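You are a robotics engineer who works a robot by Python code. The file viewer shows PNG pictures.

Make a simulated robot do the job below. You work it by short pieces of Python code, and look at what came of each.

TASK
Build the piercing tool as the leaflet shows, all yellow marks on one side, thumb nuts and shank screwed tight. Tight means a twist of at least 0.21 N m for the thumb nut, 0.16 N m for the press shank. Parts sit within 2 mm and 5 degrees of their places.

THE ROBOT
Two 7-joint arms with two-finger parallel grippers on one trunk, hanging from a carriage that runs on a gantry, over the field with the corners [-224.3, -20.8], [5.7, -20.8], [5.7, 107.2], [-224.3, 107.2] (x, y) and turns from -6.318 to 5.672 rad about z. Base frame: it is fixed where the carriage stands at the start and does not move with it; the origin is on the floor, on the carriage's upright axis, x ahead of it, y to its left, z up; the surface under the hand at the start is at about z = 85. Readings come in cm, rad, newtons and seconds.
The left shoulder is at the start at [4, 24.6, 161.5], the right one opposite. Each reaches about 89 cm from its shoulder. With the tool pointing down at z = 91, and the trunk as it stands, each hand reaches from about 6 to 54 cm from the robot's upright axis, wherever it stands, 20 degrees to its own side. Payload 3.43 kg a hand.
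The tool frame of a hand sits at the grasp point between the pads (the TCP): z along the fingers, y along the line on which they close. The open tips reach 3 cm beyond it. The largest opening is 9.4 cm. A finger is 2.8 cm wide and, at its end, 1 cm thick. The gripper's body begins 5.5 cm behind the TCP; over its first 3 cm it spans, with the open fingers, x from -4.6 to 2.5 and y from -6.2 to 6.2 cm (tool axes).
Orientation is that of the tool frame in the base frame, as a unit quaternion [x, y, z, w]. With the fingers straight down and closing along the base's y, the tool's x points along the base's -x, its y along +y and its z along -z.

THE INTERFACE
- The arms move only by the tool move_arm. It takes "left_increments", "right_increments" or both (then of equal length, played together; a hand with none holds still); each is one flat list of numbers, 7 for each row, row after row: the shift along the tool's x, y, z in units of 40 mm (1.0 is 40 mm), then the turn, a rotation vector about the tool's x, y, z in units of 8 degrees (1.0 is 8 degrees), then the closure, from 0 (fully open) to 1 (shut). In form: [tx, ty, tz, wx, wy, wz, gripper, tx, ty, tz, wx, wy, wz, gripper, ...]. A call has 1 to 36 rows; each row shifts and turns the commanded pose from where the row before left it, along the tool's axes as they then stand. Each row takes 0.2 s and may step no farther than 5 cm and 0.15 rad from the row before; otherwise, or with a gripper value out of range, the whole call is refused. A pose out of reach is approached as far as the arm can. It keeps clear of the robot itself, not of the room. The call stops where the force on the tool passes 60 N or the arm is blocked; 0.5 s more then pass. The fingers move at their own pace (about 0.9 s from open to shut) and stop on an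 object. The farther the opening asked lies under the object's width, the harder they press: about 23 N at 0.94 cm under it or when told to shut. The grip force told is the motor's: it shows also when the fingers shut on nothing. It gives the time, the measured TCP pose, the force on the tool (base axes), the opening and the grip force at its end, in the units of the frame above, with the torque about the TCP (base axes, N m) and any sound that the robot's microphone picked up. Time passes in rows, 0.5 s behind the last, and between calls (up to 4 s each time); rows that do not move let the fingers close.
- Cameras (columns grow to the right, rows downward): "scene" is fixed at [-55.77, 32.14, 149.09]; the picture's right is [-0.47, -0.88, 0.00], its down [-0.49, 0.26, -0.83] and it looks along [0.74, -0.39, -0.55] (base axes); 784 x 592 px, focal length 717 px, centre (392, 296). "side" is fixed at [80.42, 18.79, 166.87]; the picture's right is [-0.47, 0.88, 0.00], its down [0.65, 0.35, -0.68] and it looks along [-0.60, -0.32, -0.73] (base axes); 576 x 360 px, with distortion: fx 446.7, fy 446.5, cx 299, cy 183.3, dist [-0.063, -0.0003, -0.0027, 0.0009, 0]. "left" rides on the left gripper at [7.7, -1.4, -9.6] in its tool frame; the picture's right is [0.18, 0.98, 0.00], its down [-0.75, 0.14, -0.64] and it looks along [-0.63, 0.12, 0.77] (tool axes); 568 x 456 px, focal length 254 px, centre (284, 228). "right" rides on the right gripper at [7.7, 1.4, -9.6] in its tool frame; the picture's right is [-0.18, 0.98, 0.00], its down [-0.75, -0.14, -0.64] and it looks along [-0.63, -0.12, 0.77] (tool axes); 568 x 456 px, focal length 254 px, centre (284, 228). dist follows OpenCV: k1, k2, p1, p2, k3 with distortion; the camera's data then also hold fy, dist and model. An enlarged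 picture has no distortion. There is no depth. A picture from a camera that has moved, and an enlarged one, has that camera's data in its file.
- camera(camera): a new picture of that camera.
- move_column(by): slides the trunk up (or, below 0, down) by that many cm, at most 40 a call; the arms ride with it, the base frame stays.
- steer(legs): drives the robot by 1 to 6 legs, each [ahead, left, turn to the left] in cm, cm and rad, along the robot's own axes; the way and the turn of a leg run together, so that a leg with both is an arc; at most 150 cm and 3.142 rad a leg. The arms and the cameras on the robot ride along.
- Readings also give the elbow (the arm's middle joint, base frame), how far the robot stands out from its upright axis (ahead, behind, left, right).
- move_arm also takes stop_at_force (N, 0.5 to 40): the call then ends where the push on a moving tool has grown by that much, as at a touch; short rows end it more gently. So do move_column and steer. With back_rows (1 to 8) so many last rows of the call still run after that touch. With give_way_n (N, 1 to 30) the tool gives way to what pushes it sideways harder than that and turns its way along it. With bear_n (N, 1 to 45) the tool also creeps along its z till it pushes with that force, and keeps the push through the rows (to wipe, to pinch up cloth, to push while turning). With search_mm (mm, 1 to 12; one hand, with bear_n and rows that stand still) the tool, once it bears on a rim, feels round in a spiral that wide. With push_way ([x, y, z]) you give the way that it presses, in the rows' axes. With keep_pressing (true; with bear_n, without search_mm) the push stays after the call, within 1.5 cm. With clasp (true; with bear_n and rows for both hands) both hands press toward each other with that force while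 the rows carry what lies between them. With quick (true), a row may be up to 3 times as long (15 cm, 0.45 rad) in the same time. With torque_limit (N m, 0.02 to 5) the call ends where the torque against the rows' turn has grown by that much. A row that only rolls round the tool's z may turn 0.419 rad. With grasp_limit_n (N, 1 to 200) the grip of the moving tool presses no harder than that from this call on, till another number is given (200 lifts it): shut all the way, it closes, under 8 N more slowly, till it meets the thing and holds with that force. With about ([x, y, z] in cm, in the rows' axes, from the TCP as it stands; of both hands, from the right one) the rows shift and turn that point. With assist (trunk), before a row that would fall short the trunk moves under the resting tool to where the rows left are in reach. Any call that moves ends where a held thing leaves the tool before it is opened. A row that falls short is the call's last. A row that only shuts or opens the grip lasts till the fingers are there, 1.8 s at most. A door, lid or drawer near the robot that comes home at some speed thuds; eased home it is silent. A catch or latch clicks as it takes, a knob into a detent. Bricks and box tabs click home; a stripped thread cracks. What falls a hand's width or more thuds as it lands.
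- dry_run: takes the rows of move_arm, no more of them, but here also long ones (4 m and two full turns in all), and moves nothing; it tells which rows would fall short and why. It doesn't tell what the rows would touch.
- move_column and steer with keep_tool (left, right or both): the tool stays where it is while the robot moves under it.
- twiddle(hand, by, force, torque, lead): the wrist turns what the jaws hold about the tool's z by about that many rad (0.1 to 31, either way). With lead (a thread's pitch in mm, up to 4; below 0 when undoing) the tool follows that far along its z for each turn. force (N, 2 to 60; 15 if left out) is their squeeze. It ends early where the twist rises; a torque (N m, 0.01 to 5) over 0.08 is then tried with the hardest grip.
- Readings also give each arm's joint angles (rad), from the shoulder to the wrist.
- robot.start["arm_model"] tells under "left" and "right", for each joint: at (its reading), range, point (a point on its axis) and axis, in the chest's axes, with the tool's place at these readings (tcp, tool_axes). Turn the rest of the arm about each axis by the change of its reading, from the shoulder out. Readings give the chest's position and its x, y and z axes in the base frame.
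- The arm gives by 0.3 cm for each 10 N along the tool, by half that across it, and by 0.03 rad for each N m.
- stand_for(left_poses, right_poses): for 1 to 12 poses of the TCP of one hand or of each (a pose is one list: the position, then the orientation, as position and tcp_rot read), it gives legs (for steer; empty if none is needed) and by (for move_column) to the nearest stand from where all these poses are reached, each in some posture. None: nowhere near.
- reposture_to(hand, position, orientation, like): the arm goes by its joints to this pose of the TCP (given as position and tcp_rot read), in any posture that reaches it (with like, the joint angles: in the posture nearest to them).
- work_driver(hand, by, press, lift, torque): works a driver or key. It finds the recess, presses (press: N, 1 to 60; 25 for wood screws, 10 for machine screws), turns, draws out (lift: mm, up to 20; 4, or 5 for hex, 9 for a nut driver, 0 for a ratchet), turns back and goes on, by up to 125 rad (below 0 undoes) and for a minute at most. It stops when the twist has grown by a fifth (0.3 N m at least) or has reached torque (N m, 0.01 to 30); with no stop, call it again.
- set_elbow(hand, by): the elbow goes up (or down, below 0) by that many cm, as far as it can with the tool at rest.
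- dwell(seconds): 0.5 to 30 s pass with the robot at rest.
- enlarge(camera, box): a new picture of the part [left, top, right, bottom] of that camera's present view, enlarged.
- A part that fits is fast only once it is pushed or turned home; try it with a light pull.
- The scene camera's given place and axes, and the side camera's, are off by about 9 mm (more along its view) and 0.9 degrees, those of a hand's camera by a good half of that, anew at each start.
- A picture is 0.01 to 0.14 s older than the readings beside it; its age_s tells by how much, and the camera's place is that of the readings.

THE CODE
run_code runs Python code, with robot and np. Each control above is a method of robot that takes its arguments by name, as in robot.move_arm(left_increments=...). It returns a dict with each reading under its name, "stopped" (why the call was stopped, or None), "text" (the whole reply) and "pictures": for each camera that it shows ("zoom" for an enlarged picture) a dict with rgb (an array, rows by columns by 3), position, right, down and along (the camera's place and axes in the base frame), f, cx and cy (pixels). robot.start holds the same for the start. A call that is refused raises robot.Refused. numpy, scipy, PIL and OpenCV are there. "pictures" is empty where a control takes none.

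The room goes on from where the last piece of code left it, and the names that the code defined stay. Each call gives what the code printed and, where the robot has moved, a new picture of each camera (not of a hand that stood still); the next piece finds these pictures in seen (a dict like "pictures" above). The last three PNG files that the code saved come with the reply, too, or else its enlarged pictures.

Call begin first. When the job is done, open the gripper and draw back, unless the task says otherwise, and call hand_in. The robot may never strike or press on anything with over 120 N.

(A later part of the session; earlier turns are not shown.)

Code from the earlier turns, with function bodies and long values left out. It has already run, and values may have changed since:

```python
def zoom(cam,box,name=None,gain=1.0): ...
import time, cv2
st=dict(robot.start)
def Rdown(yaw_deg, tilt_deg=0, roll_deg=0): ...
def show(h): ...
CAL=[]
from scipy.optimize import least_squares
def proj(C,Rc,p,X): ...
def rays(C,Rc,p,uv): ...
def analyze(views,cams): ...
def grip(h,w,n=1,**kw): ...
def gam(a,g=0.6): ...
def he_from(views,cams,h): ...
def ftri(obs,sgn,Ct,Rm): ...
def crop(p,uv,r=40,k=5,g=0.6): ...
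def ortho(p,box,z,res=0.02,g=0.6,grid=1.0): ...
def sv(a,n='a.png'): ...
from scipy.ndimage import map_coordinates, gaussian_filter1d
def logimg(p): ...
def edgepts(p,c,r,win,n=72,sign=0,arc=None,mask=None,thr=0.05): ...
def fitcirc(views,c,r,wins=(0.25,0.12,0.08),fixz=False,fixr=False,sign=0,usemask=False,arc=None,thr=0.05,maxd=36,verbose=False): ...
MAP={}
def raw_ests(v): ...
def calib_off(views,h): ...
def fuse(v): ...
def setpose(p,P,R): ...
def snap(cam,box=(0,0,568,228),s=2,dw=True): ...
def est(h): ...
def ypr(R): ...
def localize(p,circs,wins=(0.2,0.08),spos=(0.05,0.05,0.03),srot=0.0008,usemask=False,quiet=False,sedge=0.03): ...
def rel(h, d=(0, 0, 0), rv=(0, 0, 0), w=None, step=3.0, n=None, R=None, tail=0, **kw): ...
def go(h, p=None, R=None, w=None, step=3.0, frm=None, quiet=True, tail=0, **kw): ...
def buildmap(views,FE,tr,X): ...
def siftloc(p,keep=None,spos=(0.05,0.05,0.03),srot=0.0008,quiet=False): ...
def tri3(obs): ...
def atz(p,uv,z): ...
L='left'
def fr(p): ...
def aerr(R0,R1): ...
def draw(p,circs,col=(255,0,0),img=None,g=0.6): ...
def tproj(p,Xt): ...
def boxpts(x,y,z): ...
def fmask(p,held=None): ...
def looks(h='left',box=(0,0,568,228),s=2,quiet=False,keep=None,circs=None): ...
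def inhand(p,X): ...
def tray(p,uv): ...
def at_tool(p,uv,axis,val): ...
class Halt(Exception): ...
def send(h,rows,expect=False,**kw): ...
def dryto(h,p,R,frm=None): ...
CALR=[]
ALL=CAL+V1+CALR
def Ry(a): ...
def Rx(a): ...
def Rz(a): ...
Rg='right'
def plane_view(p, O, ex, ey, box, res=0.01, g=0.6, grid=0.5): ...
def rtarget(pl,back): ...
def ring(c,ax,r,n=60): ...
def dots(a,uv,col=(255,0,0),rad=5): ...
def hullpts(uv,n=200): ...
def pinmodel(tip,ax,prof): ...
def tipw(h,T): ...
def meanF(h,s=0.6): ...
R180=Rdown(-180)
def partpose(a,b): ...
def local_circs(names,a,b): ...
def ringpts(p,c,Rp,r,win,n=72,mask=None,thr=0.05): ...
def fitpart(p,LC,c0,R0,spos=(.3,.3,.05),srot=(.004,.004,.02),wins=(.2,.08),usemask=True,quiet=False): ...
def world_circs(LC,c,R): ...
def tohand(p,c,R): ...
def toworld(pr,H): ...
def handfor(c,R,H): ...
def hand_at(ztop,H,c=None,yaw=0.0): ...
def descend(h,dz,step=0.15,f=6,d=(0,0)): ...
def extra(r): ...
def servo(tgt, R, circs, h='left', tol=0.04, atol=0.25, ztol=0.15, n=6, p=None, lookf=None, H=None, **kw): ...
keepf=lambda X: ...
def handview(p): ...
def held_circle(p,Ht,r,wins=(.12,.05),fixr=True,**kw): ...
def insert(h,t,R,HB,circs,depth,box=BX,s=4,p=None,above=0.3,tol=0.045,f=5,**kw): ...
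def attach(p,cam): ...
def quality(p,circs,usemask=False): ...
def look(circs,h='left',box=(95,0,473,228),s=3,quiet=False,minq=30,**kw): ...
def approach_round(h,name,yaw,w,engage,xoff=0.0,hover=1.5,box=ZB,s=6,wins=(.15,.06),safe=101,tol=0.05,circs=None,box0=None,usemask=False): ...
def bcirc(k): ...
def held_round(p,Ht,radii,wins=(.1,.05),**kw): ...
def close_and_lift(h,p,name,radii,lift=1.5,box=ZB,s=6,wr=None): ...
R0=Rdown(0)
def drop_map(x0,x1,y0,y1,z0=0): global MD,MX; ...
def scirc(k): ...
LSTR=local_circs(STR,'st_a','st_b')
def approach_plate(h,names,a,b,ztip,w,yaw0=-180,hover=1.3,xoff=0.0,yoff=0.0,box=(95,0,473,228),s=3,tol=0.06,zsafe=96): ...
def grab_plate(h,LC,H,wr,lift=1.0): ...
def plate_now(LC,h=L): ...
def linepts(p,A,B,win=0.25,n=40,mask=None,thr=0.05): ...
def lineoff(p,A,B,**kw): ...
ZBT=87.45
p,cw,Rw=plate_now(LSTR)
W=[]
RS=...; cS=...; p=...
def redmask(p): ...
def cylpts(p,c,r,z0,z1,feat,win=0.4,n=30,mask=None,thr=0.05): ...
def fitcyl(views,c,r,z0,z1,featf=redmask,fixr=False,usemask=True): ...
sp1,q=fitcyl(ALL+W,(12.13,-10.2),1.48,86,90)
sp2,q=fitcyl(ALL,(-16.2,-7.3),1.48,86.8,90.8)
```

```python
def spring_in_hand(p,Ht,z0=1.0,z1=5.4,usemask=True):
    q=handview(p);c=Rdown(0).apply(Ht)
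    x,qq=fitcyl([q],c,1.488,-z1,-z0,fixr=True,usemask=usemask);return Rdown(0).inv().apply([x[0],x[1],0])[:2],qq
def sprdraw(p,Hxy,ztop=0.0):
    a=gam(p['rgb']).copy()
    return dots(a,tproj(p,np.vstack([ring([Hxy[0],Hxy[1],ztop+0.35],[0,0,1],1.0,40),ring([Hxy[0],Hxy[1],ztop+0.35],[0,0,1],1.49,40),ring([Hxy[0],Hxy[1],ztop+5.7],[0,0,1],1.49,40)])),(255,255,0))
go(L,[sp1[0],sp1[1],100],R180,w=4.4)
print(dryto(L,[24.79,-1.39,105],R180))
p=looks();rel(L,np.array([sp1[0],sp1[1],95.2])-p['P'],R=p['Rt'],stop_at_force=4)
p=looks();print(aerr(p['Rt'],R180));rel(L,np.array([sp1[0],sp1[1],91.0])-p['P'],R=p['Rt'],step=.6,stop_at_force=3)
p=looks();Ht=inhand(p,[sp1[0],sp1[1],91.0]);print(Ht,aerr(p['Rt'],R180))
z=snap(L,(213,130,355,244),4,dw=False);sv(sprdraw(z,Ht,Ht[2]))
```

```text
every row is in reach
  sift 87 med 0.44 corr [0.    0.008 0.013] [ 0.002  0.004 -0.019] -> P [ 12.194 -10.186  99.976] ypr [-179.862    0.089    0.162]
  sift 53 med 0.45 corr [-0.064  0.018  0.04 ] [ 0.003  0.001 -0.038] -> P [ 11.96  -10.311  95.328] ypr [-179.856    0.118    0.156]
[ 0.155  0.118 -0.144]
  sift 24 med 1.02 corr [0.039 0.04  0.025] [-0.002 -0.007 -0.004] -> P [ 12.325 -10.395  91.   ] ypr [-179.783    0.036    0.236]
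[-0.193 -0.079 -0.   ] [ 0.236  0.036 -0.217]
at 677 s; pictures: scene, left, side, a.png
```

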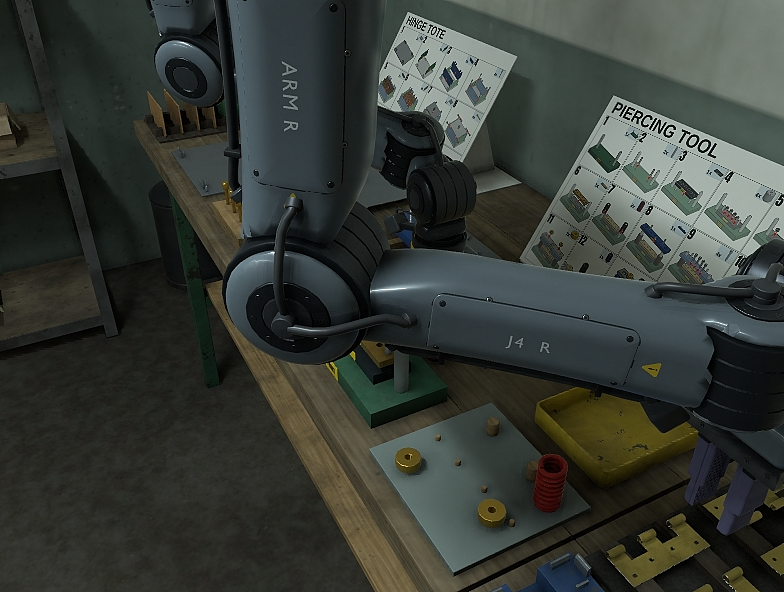

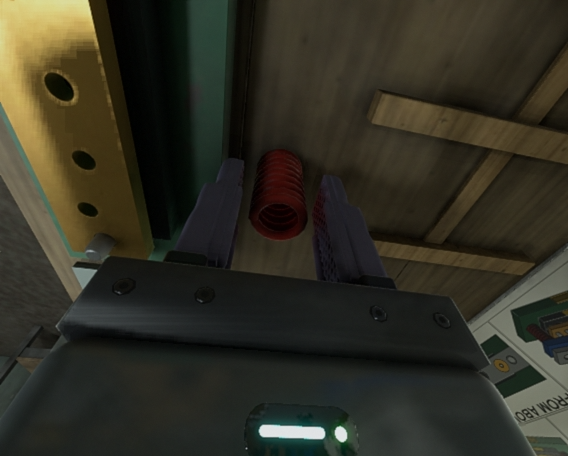

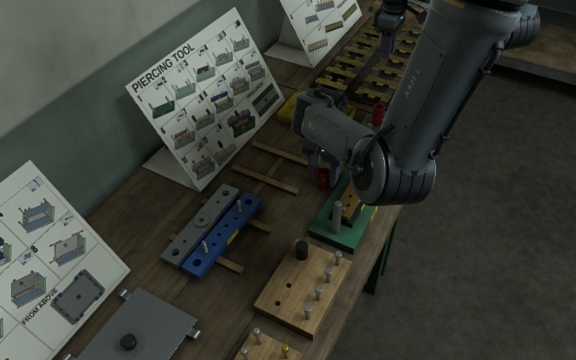

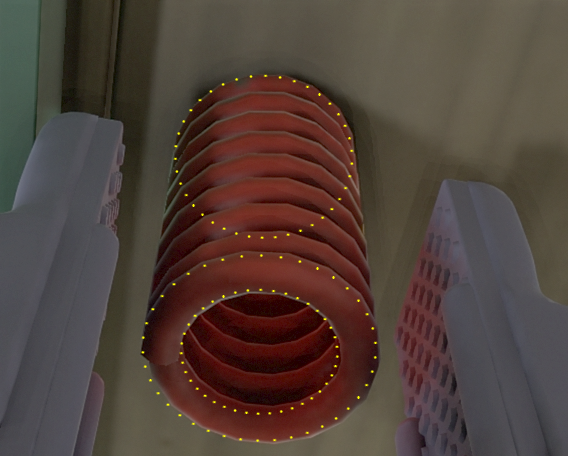

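```python
rel(L,p['Rt'].apply([Ht[0],Ht[1],0]),R=p['Rt']);p=looks();Ht=inhand(p,[sp1[0],sp1[1],91.0]);print(Ht)
grip(L,0,2);show(L);assert 2.7<st['left_grip_width']<3.05
rel(L,(0,0,2),step=.5);print(meanF(L))
Ht[1]=0;HB=Ht+[0,0,6.0]
z=snap(L,(213,130,355,244),4,dw=False);a0=sprdraw(z,Ht,Ht[2])
go(L,[14,-11,105.5],R180);go(L,[24.8,-10,105.5],R180)
P,R=est(L);print('spring bottom',P+R.apply(HB));assert (P+R.apply(HB))[2]>98.8
PIL={1:np.array([5.59,-1.39,97.1]),2:np.array([24.79,-1.39,97.1])};t=PIL[2]
go(L,t+[0,0,2.0]-R180.apply(HB),R180,stop_at_force=4)
p=looks();print(p['P']+p['Rt'].apply(HB)-t,aerr(p['Rt'],R180))
z=snap(L,(213,90,355,204),4,dw=False);setpose(z,*fr(p))
a=draw(z,[np.r_[t[:2],zz,.9] for zz in(87.45,91,95)]);sv(np.hstack([a0,a]))
```

```text
sift 22 med 0.97 corr [0.014 0.039 0.06 ] [-0.004 -0.005 -0.028] -> P [ 12.087 -10.252  91.012] ypr [-179.883    0.098    0.201]
[0.045 0.065 0.012]
left t 679.2 p [ 12.14 -10.23  90.95] ypr [-179.771   -0.       0.115] F [0.1, -0.7, 0.0] T [0.01, 0.02, 0.01] w 3.0 gf 22.9 stop None
[-1.7  0.2 -0.7]
spring bottom [ 24.961 -10.067  99.611]
  sift 122 med 0.47 corr [-0.025  0.025  0.004] [0.011 0.004 0.01 ] -> P [ 24.587  -1.342 104.917] ypr [-179.773    0.007    0.04 ]
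[-0.157  0.044  1.806] [ 0.04   0.007 -0.227]
at 689 s; pictures: scene, left, side, a.png
```

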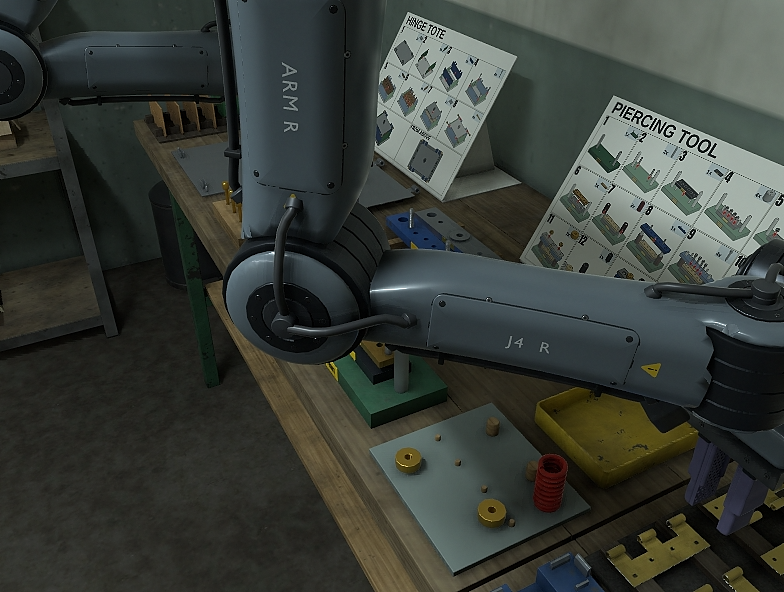

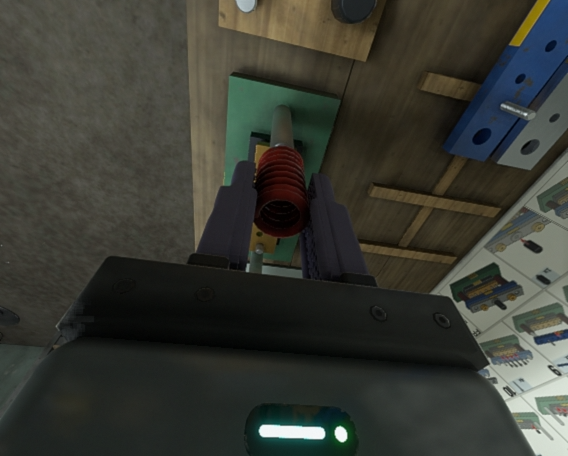

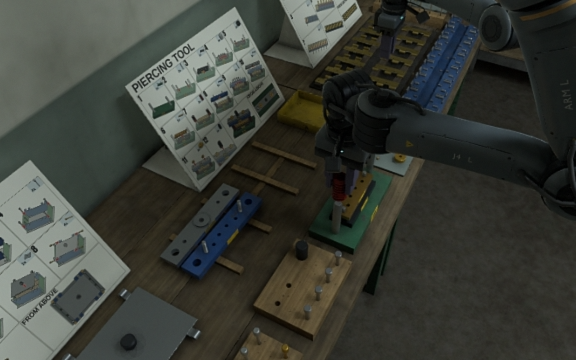

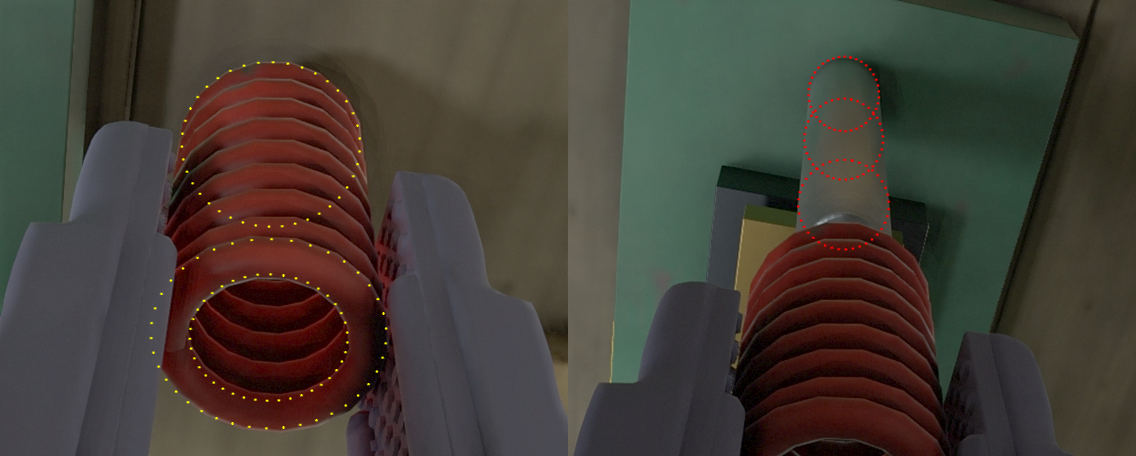

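```python
lk=lambda h=L: looks(h,quiet=True)
def slide_spring(h,t,R,HB,p=None,lookf=None):
    p=servo(t+[0,0,0.6],R,None,h,tol=0.07,atol=0.4,ztol=0.25,H=HB,p=p,lookf=lookf,n=4)
    r,P,Rt=descend(h,1.8,0.15,f=4);b=P+Rt.apply(HB);print(b-t)
    if r['stopped']: return False
    while True:
        p=lookf();b=p['P']+p['Rt'].apply(HB);e=t[:2]-b[:2];print('   bottom',b,'F',st[h+'_ft_force'])
        dz=min(3.0,b[2]-87.15)
        r,P,Rt=descend(h,dz,0.2 if dz==3 else 0.12,f=5,d=e*0.8)
        if r['stopped'] or dz<3: break
    b=P+Rt.apply(HB);print('end',b);return b[2]<87.75
ok=slide_spring(L,t,R180,HB,p,lk)
if ok:
    grip(L,4.2,2);rel(L,(0,0,4),step=1,stop_at_force=4)
z=snap(L,(200,100,368,235),3.4);sv(gam(z['rgb']))
```

```text
servo err [ 0.157 -0.044 -1.206] [ 0.04   0.007 -0.227]
   servo err [ 0.01   0.019 -0.016] [-0.006  0.013 -0.218]
  down: stop False P [ 24.85   -1.433 101.987] ypr [-179.732    0.014    0.053] F [-0.4 -0.6 -1.1] T [0.0, -0.01, 0.02]
[ 0.106 -0.048 -1.125]
   bottom [24.831 -1.386 95.964] F [0.2, 0.1, -0.8]
  down: stop False P [24.862 -1.486 98.939] ypr [-179.75     0.045    0.048] F [ 1.2  0.5 -1.2] T [-0.01, -0.03, 0.0]
   bottom [24.863 -1.434 92.94 ] F [0.6, 0.3, -1.4]
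  down: stop False P [24.779 -1.443 95.863] ypr [-179.773    0.052    0.036] F [ 0.5  0.5 -1.1] T [0.0, -0.02, 0.0]
   bottom [24.804 -1.401 89.877] F [-0.2, -0.9, -1.3]
   >> stopped in row 23 (left hand): the force on the 
  down: stop True P [24.826 -1.455 93.481] ypr [-179.746   -0.009    0.062] F [ 0.1 -0.3  0.1] T [0.01, -0.02, 0.01]
end [24.869 -1.462 87.469]
at 713 s; pictures: scene, left, side, a.png
```

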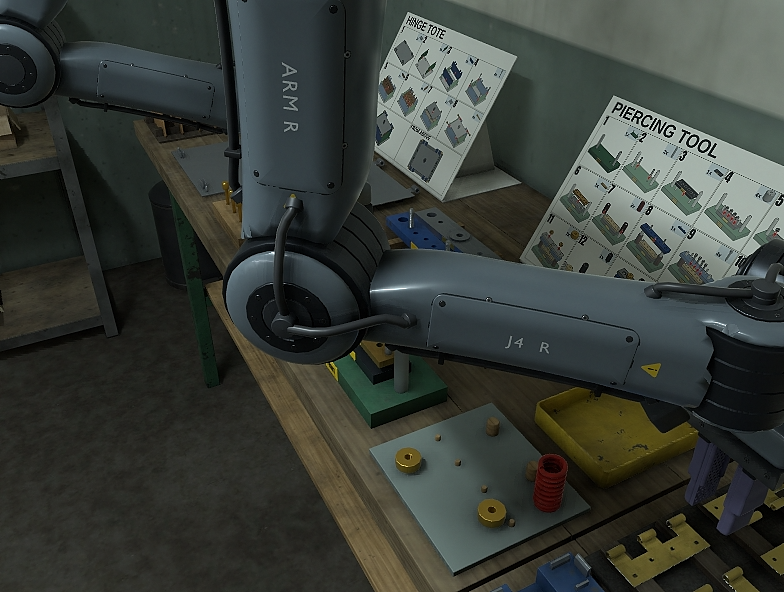

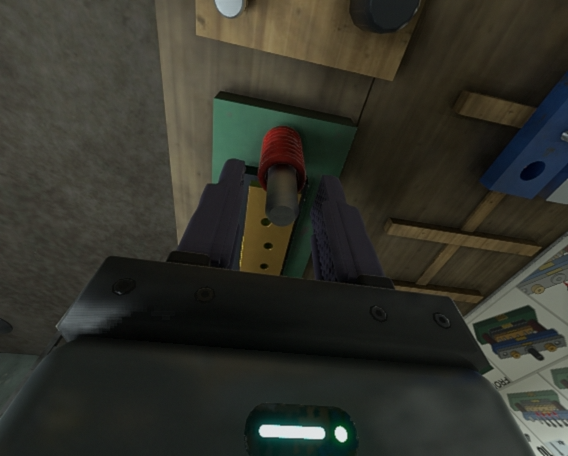

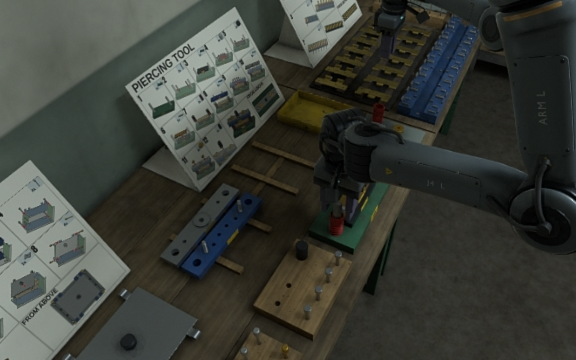

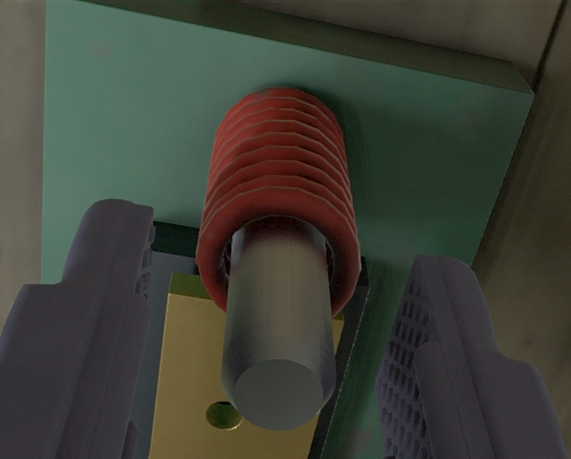

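```python
drop_map(10,14.2,-12.3,-8.3,85.3)
rel(L,(0,0,5),step=1.5,stop_at_force=5);go(L,[28,-12,102],Rdown(-150));go(L,[44,-14,101],Rdown(-110))
go(Rg,[sp2[0],sp2[1],100.5],R0,w=4.4)
print(dryto(Rg,[5.59,-1.39,105.5],R0))
p=looks(Rg);rel(Rg,np.array([sp2[0],sp2[1],96])-p['P'],R=p['Rt'],stop_at_force=4)
z=snap(Rg,(213,110,355,224),4);x,q=fitcyl([z],sp2,1.488,86.8,90.8,fixr=True);print(x,q,aerr(z['Rt'],R0))
a0=draw(z,[np.r_[sp2[:2],91.45,1.0],np.r_[sp2[:2],91.45,1.49],np.r_[sp2[:2],86.1,1.49]])
rel(Rg,np.array([sp2[0],sp2[1],91.78])-z['P'],R=z['Rt'],step=.6,stop_at_force=3)
z=snap(Rg,(213,130,355,244),4);Ht=inhand(z,[sp2[0],sp2[1],91.78]);print(Ht,aerr(z['Rt'],R0),spring_in_hand(z,Ht))
sv(np.hstack([a0,sprdraw(z,Ht,Ht[2])]))
```

```text
every row is in reach
  sift 37 med 0.36 corr [-0.051 -0.026 -0.015] [-0.001  0.001  0.02 ] -> P [-16.626  -7.424 100.592] ypr [-0.196  0.013 -0.11 ]
[-16.525  -7.448   1.488] (60, 0.010933385807204488) [ 0.132 -0.043  0.154]
[-0.18  -0.067 -0.008] [ 0.099 -0.035  0.241] (array([-0.138, -0.088]), (55, 0.013305709232259488))
at 727 s; pictures: scene, right, left, side, a.png
```

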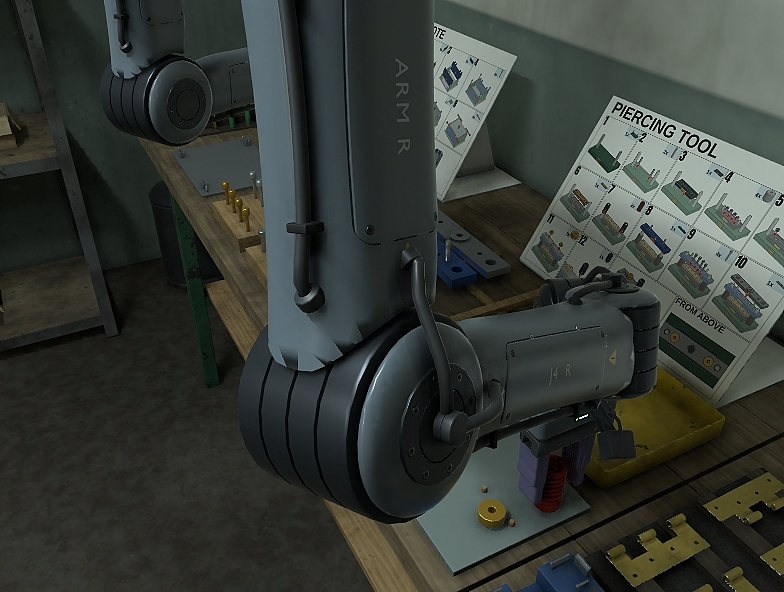

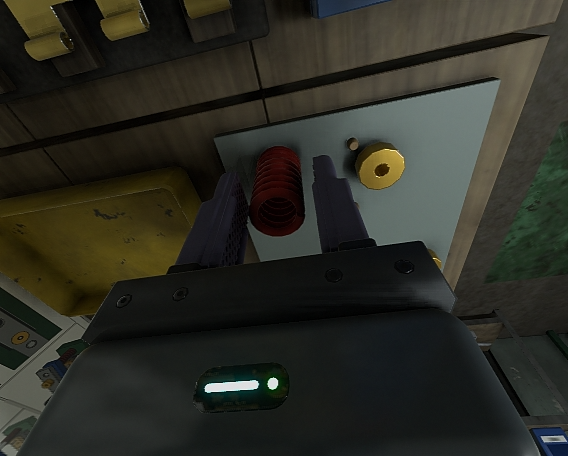

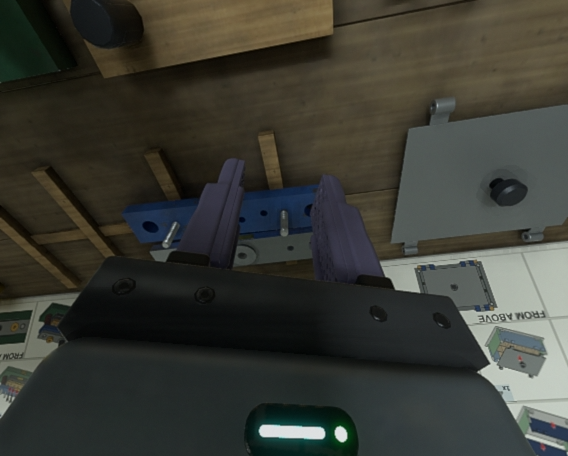

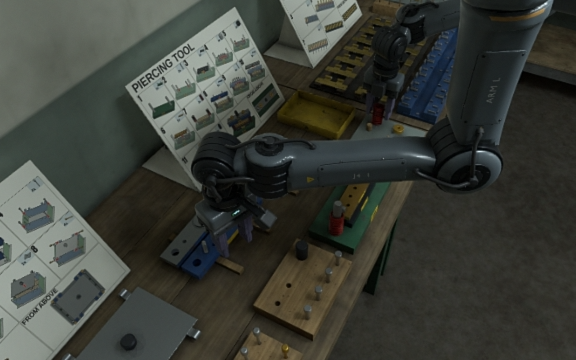

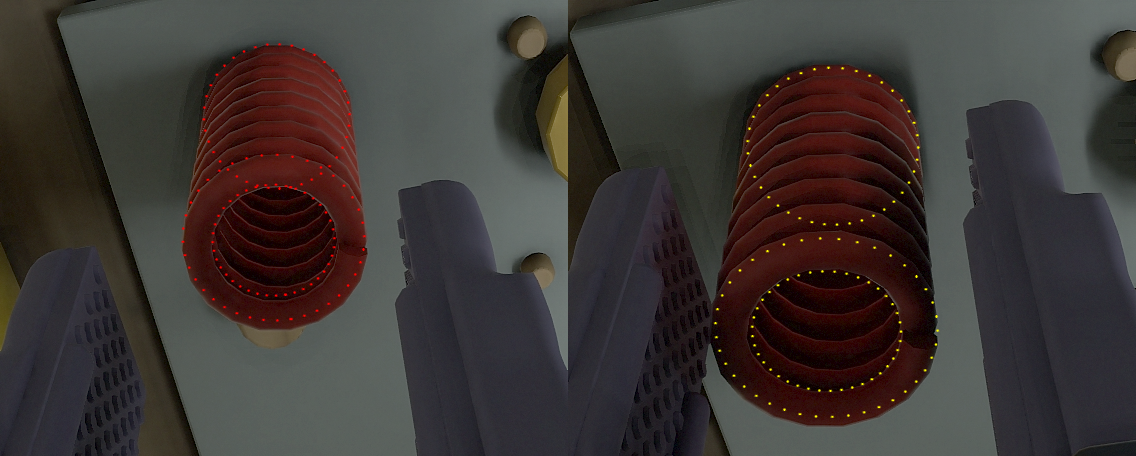

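```python
grip(Rg,0,2);show(Rg);assert 2.7<st['right_grip_width']<3.05
rel(Rg,(0,0,2),step=.5)
Ht=np.array([-0.16,-0.02,0.0]);HB=Ht+[0,0,6.0]
z=snap(Rg,(213,130,355,244),4);a0=sprdraw(z,Ht,Ht[2])
drop_map(-18.3,-14.7,-9.3,-5.7,86.0)
go(Rg,[-12,-10,104],R0);go(Rg,[5.4,-10,105.5],R0)
P,R=est(Rg);print('spring bottom',P+R.apply(HB));assert (P+R.apply(HB))[2]>98.8
t=PIL[1]
go(Rg,t+[0,0,2.0]-R0.apply(HB),R0,stop_at_force=4)
p=looks(Rg);print(p['P']+p['Rt'].apply(HB)-t,aerr(p['Rt'],R0))
z=snap(Rg,(213,90,355,204),4,dw=False);setpose(z,*fr(p))
a=draw(z,[np.r_[t[:2],zz,.9] for zz in(87.45,91,95)]);sv(np.hstack([a0,a]))
```

```text
right t 728.4 p [-16.63  -7.38  91.65] ypr [-0.344 -0.    -0.115] F [0.0, -0.1, 1.1] T [0.0, -0.02, -0.01] w 3.0 gf 23.2 stop None
spring bottom [  5.571 -10.144  99.749]
  sift 49 med 0.49 corr [-0.006  0.064 -0.053] [ 0.027  0.009 -0.007] -> P [  5.485  -1.457 104.962] ypr [-0.206  0.13   0.07 ]
[ 0.042 -0.08   1.862] [-0.07  -0.13   0.206]
at 738 s; pictures: scene, right, side, a.png
```

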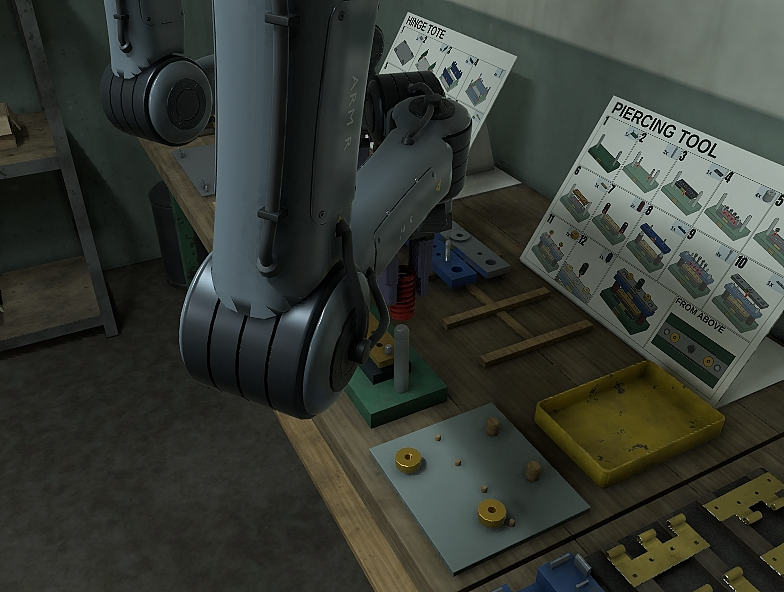

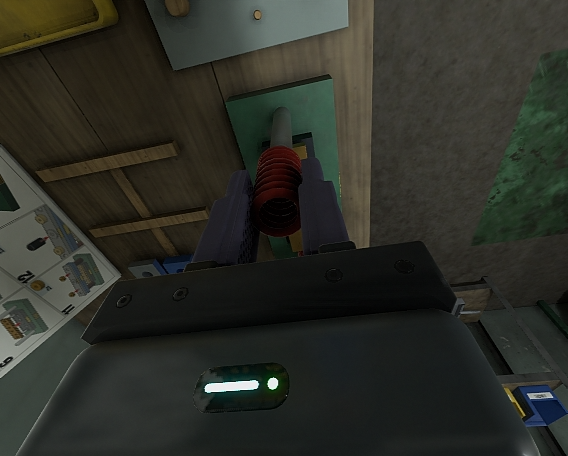

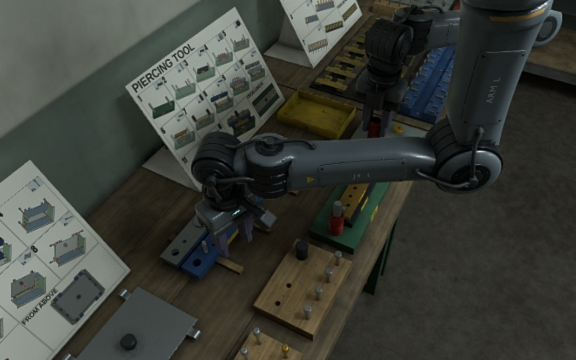

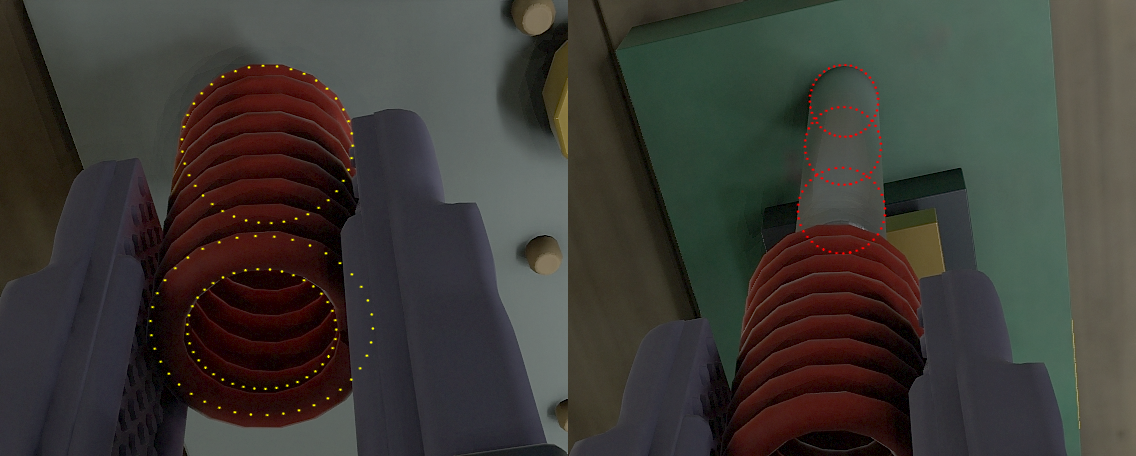

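```python
ok=slide_spring(Rg,t,R0,HB,p,lambda: lk(Rg))
if ok:
    grip(Rg,4.2,2);rel(Rg,(0,0,4),step=1,stop_at_force=4);rel(Rg,(0,0,5),step=1.5,stop_at_force=5)
    go(Rg,[-4,-10,102],Rdown(-40));go(Rg,[-40,-14,100],Rdown(-70))
z=zoom('scene',[290,230,470,430]);sv(gam(z['rgb'],.75))
```

```text
servo err [-0.042  0.08  -1.262] [-0.07  -0.13   0.206]
   servo err [ 0.078  0.061 -0.009] [-0.074 -0.124  0.217]
   servo err [ 0.039 -0.039  0.017] [-0.05  -0.107  0.213]
  down: stop False P [  5.536  -1.396 101.953] ypr [-0.226  0.144  0.005] F [ 0.1 -0.6 -1.7] T [-0.01, 0.05, 0.0]
[ 0.091 -0.026 -1.148]
   bottom [ 5.687 -1.333 95.908] F [-0.6, -1.2, -0.6]
  down: stop False P [ 5.582 -1.295 98.902] ypr [-0.194  0.106  0.038] F [ 0.4  0.4 -1.3] T [0.0, 0.03, 0.0]
   bottom [ 5.703 -1.303 92.881] F [0.4, -0.7, -1.0]
  down: stop False P [ 5.379 -1.252 95.78 ] ypr [-0.199  0.14   0.094] F [ 0.   0.8 -0.9] T [-0.02, 0.0, 0.01]
   bottom [ 5.553 -1.306 89.786] F [0.8, -0.6, -1.1]
   >> stopped in row 22 (right hand): the force on the
  down: stop True P [ 5.411 -1.347 93.406] ypr [-0.257  0.015  0.049] F [ 0.1 -0.4  1.2] T [0.04, -0.02, 0.0]
end [ 5.57  -1.363 87.406]
at 769 s; pictures: scene, right, side, a.png
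```

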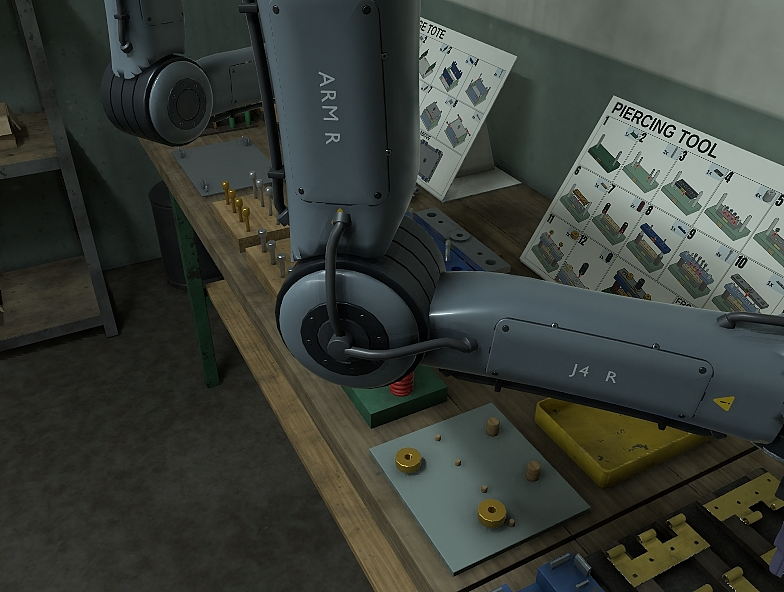

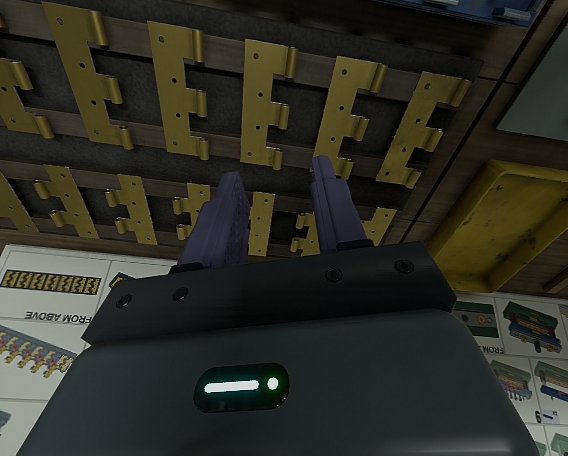

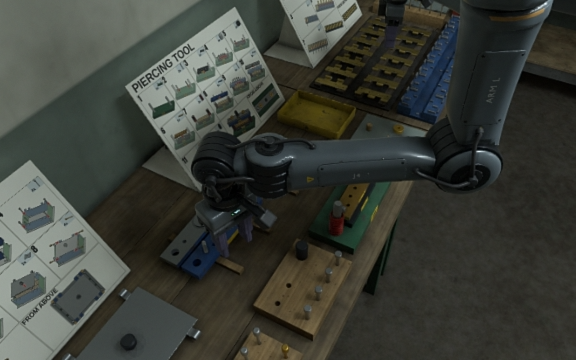

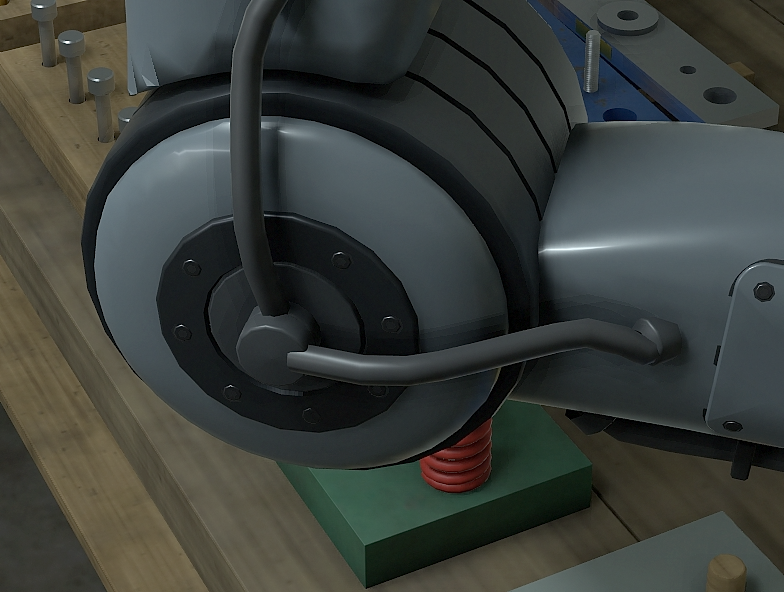

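```python
BLU=['bl_a','bl1','bl2','bl3','bl4','bl_b'];c,yw=partpose('bl_a','bl_b');print(c,yw);LBLU=local_circs(BLU,'bl_a','bl_b');print(np.array(LBLU))
R=Rdown(-180+yw);Hp=np.array([0,0,3.])
go(L,[c[0],c[1],98],R,w=5.25)
p=look(BLU,L,usemask=True)
t=np.array([c[0],c[1],c[2]+0.8]);rel(L,t-p['P']-p['Rt'].apply(Hp),R=p['Rt'],stop_at_force=4)
p=servo(t,R,BLU,L,tol=0.05,atol=0.3,ztol=0.25,usemask=True,H=Hp)
print(st['left_grip_width'])
o=ortho(p,(33,47,-31,-19),87.38,0.02)
for sg in(-1,1):
    q=p['P']+p['Rt'].apply(np.array([[-1.4,sg*2.625,3],[1.4,sg*2.625,3],[1.4,sg*3.625,3],[-1.4,sg*3.625,3]]))
    cv2.polylines(o,[np.stack([(q[:,0]-33)/.02,(-19-q[:,1])/.02],1).astype(np.int32)],True,(255,0,0),1)
o2=ortho(CAL[10],(33,47,-31,-19),87.38,0.02)
for sg in(-1,1):
    q=p['P']+p['Rt'].apply(np.array([[-1.4,sg*2.625,3],[1.4,sg*2.625,3],[1.4,sg*3.625,3],[-1.4,sg*3.625,3]]))
    cv2.polylines(o2,[np.stack([(q[:,0]-33)/.02,(-19-q[:,1])/.02],1).astype(np.int32)],True,(255,0,0),1)
sv(np.hstack([o,o2]))
```

```text
[ 36.24  -23.166  87.782] -1.7097009044896245
[[-9.579  0.    -0.     0.932]
 [-4.087  0.297 -0.     0.435]
 [-1.394 -0.299 -0.     0.434]
 [ 1.397 -0.297  0.     0.435]
 [ 4.09   0.302  0.     0.436]
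 [ 9.579  0.     0.     0.933]]
  loc 5 circles, inl 307/315 corr [-0.019  0.052  0.035] [0.009 0.019 0.034] -> P [ 36.052 -23.194  98.194] ypr [178.178   0.209   0.113]
   servo err [-0.002 -0.005  0.089] [0.081 0.244 0.115]
5.21
at 776 s; pictures: scene, left, side, a.png
```

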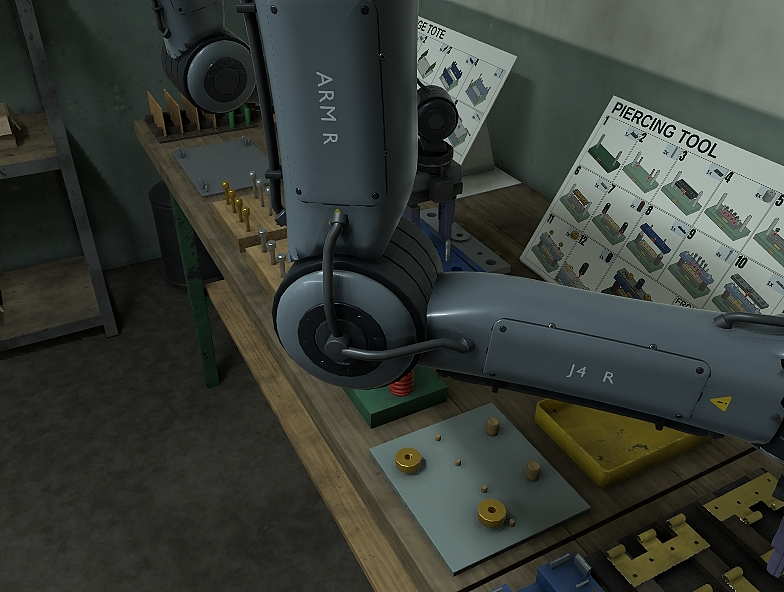

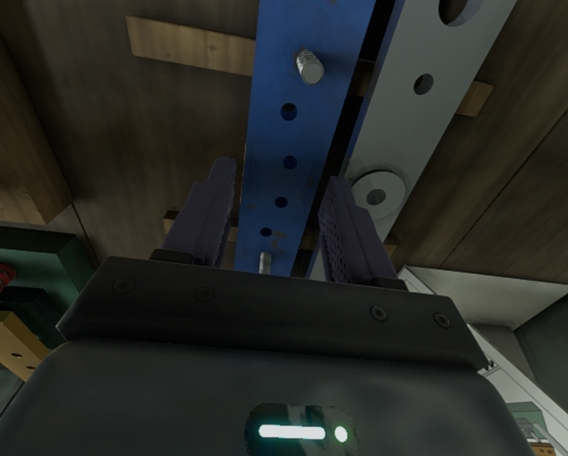

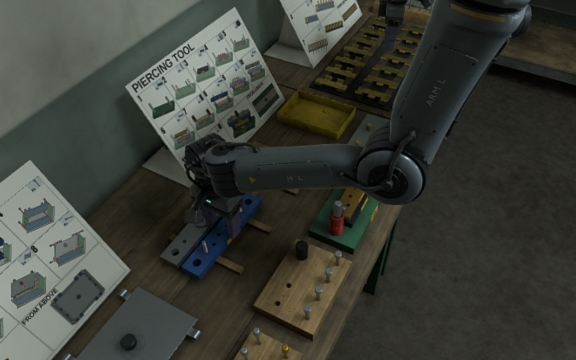

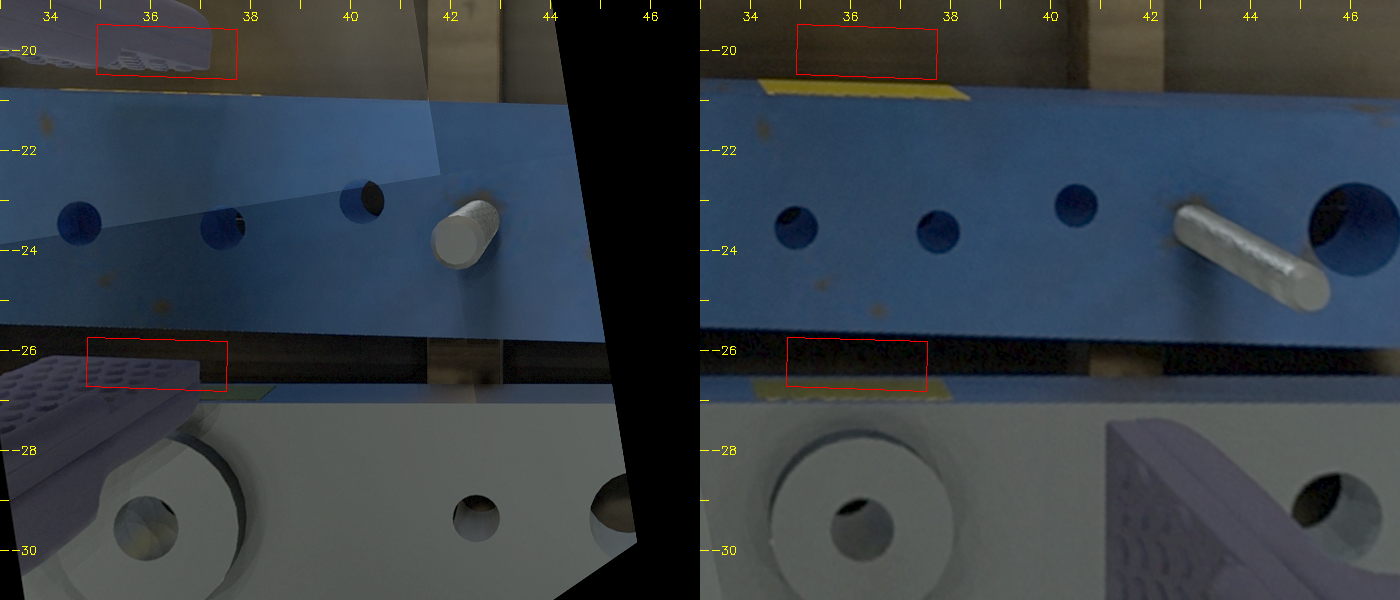

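```python
t=np.array([c[0],c[1]+0.03,86.1]);rel(L,t-p['P']-p['Rt'].apply(Hp),R=p['Rt'],step=0.2,stop_at_force=3)
p=look(BLU,L,usemask=True);H=tohand(p,c,Rz(yw));print(H[0],meanF(L))
assert abs(H[0][1])<0.2 and abs(H[0][0])<0.25
H,a0=grab_plate(L,LBLU,H,(4.4,4.7))
sv(a0)
```

```text
loc 3 circles, inl 163/174 corr [-0.043  0.028  0.042] [-0.     0.008  0.003] -> P [ 36.324 -23.127  89.085] ypr [178.179   0.198   0.033]
[-0.087  0.041  1.302] [-0.4 -0.2 -0.6]
left t 780.8 p [ 36.35 -23.05  89.21] ypr [178.052   0.231   0.111] F [0.3, -1.3, -0.3] T [0.12, -0.2, 0.02] w 4.58 gf 22.7 stop None
  load [ -0.6  -0.3 -13.3] [0.01, -0.01, -0.01]
  part 3 circ inl 181/182 corr [-0.004  0.053 -0.02 ] [-0.001 -0.152 -0.092]
  in hand [-0.093 -0.012  1.322] [ 0.037 -0.046 -0.019]
at 783 s; pictures: scene, left, side, a.png
```

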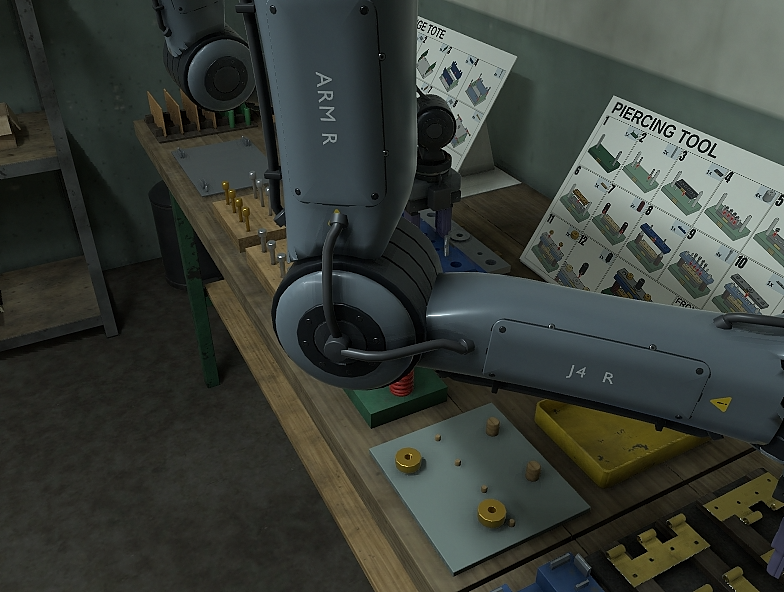

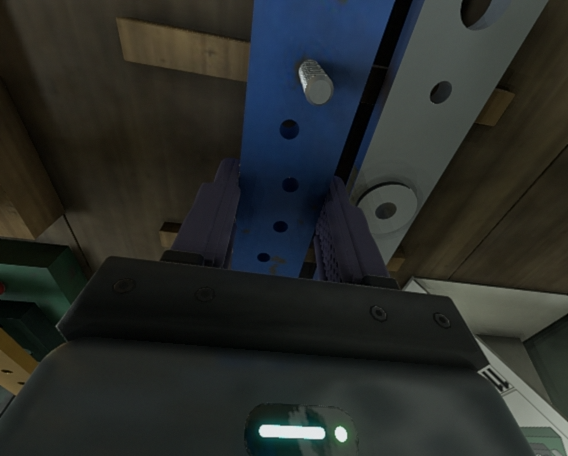

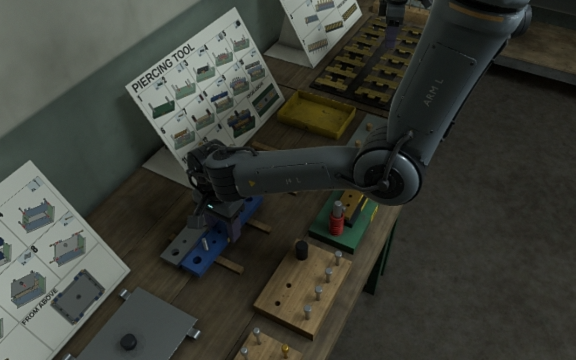

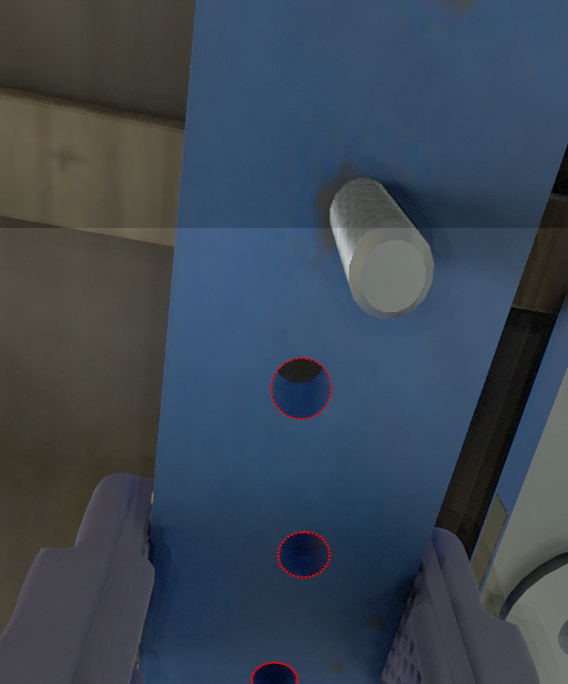

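```python
drop_map(23.5,49,-26,-20,86.5)
CC=np.array([15.19,-1.39])
tg,Rt=hand_at(101.2,H,CC,0.0)
rel(L,(0,0,3),step=0.6)
go(L,[35,-20,tg[2]],Rt,step=1.2);go(L,[tg[0],-13,tg[2]],Rt,step=1.2)
p,cw,Rw=plate_now(LBLU);assert cw[2]>100.6
go(L,tg,Rt,step=1.0,stop_at_force=5)
p=looks();z=snap(L,(189,0,378,228),3,dw=False);setpose(z,*fr(p))
cw,Rw=fitpart(z,LBLU,*toworld(fr(p),H),srot=(.002,.006,.02));H2=tohand(p,cw,Rw);print(cw,np.degrees(Rw.as_rotvec()),H2[0],np.degrees((H2[1]*Rdown(-180)).as_rotvec()))
for A,B in[((14,4.09,ZBT),(23,4.09,ZBT)),((14,-6.9,ZBT),(23,-6.9,ZBT))]:
    Q=lineoff(p,A,B)
    if Q is not None: print(len(Q),np.polyfit(Q[:,0]-18,Q[:,1],1),np.median(Q[:,1]))
sv(draw(p,world_circs(LBLU,cw,Rw)))
```

```text
plate [ 15.035 -12.893 100.984] [-0.018 -0.295  0.287] F [0.5, 0.3, -13.6] T [-0.01, -0.01, -0.01]
  sift 65 med 0.68 corr [ 0.023  0.061 -0.02 ] [ 0.032 -0.006 -0.028] -> P [ 15.378  -1.393 102.716] ypr [179.843   0.21    0.09 ]
  part 3 circ inl 183/183 corr [0.008 0.003 0.011] [ 0.003 -0.176 -0.011]
[ 15.298  -1.381 101.404] [-0.051 -0.34  -0.149] [-0.084 -0.014  1.311] [ 0.04   0.13  -0.008]
40 [0.008 4.084] 4.099580073551303
at 798 s; pictures: scene, left, side, a.png
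```

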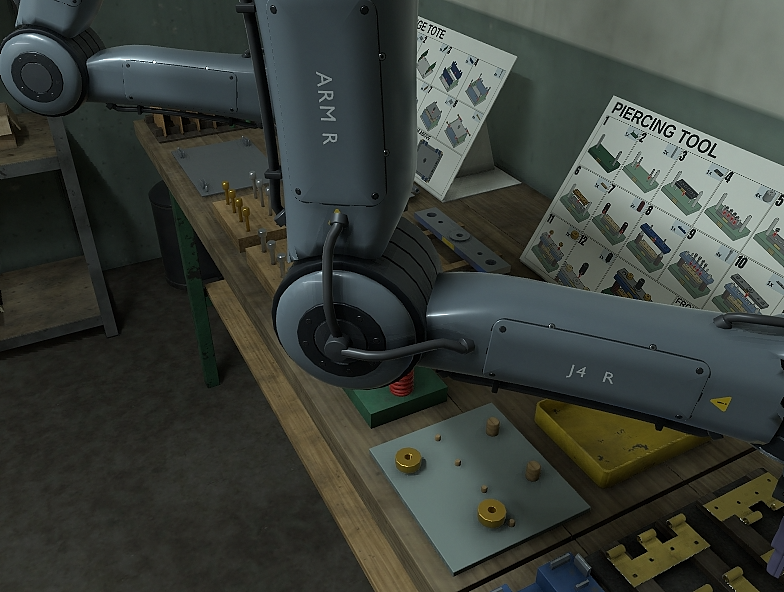

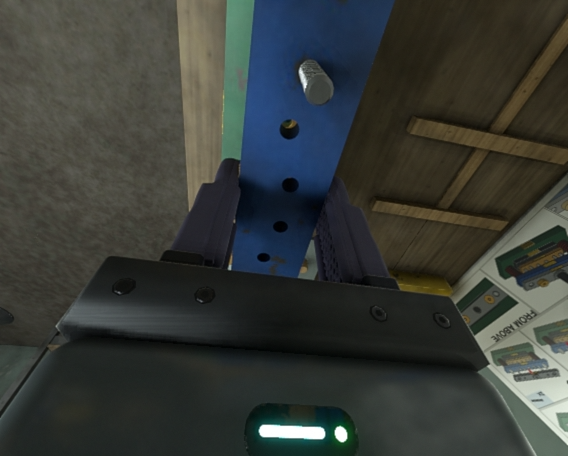

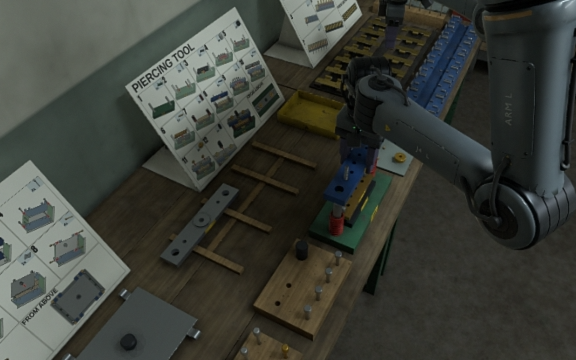

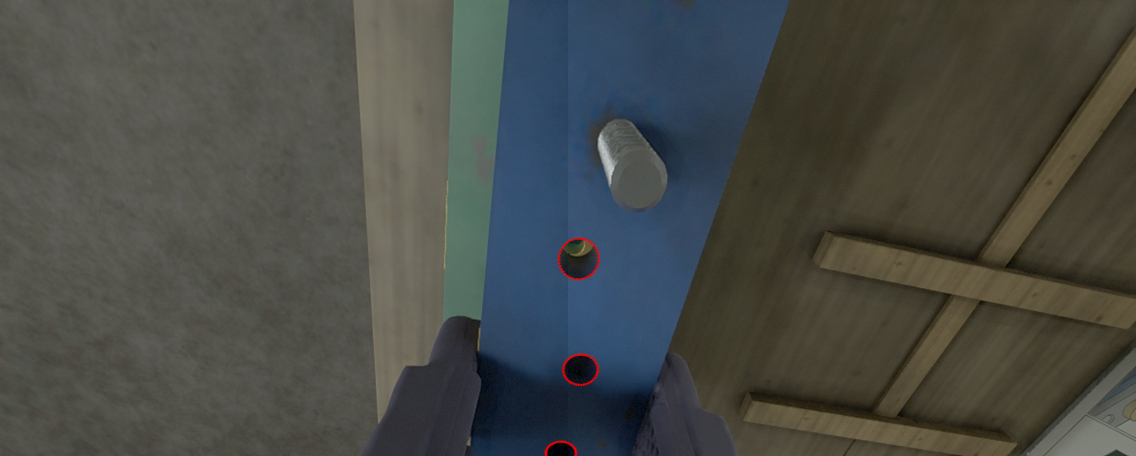

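```python
H=H2
tg,Rt=hand_at(99.15,H,CC,0.0)
p=servo(tg,Rt,None,L,tol=0.05,atol=0.3,ztol=0.2,p=p,lookf=lk,n=6)
a0=gam(zoom('side',[305,160,385,210])['rgb'])
r,P,R=descend(L,1.6,0.1,f=5);cw,Rw=toworld((P,R),H);print(cw)
a1=gam(zoom('side',[305,160,385,210])['rgb']);sv(np.hstack([a0,a1]))
```

```text
servo err [-0.101 -0.01  -2.255] [0.051 0.34  0.149]
   servo err [0.033 0.017 0.019] [ 0.183 -0.297  0.142]
   >> stopped in row 14 (left hand): the force on the 
  down: stop True P [15.283 -1.511 99.053] ypr [179.995  -0.334   0.177] F [  0.4   0.6 -14.6] T [0.02, -0.03, 0.04]
[15.191 -1.501 97.742]
at 803 s; pictures: scene, left, side, a.png
```

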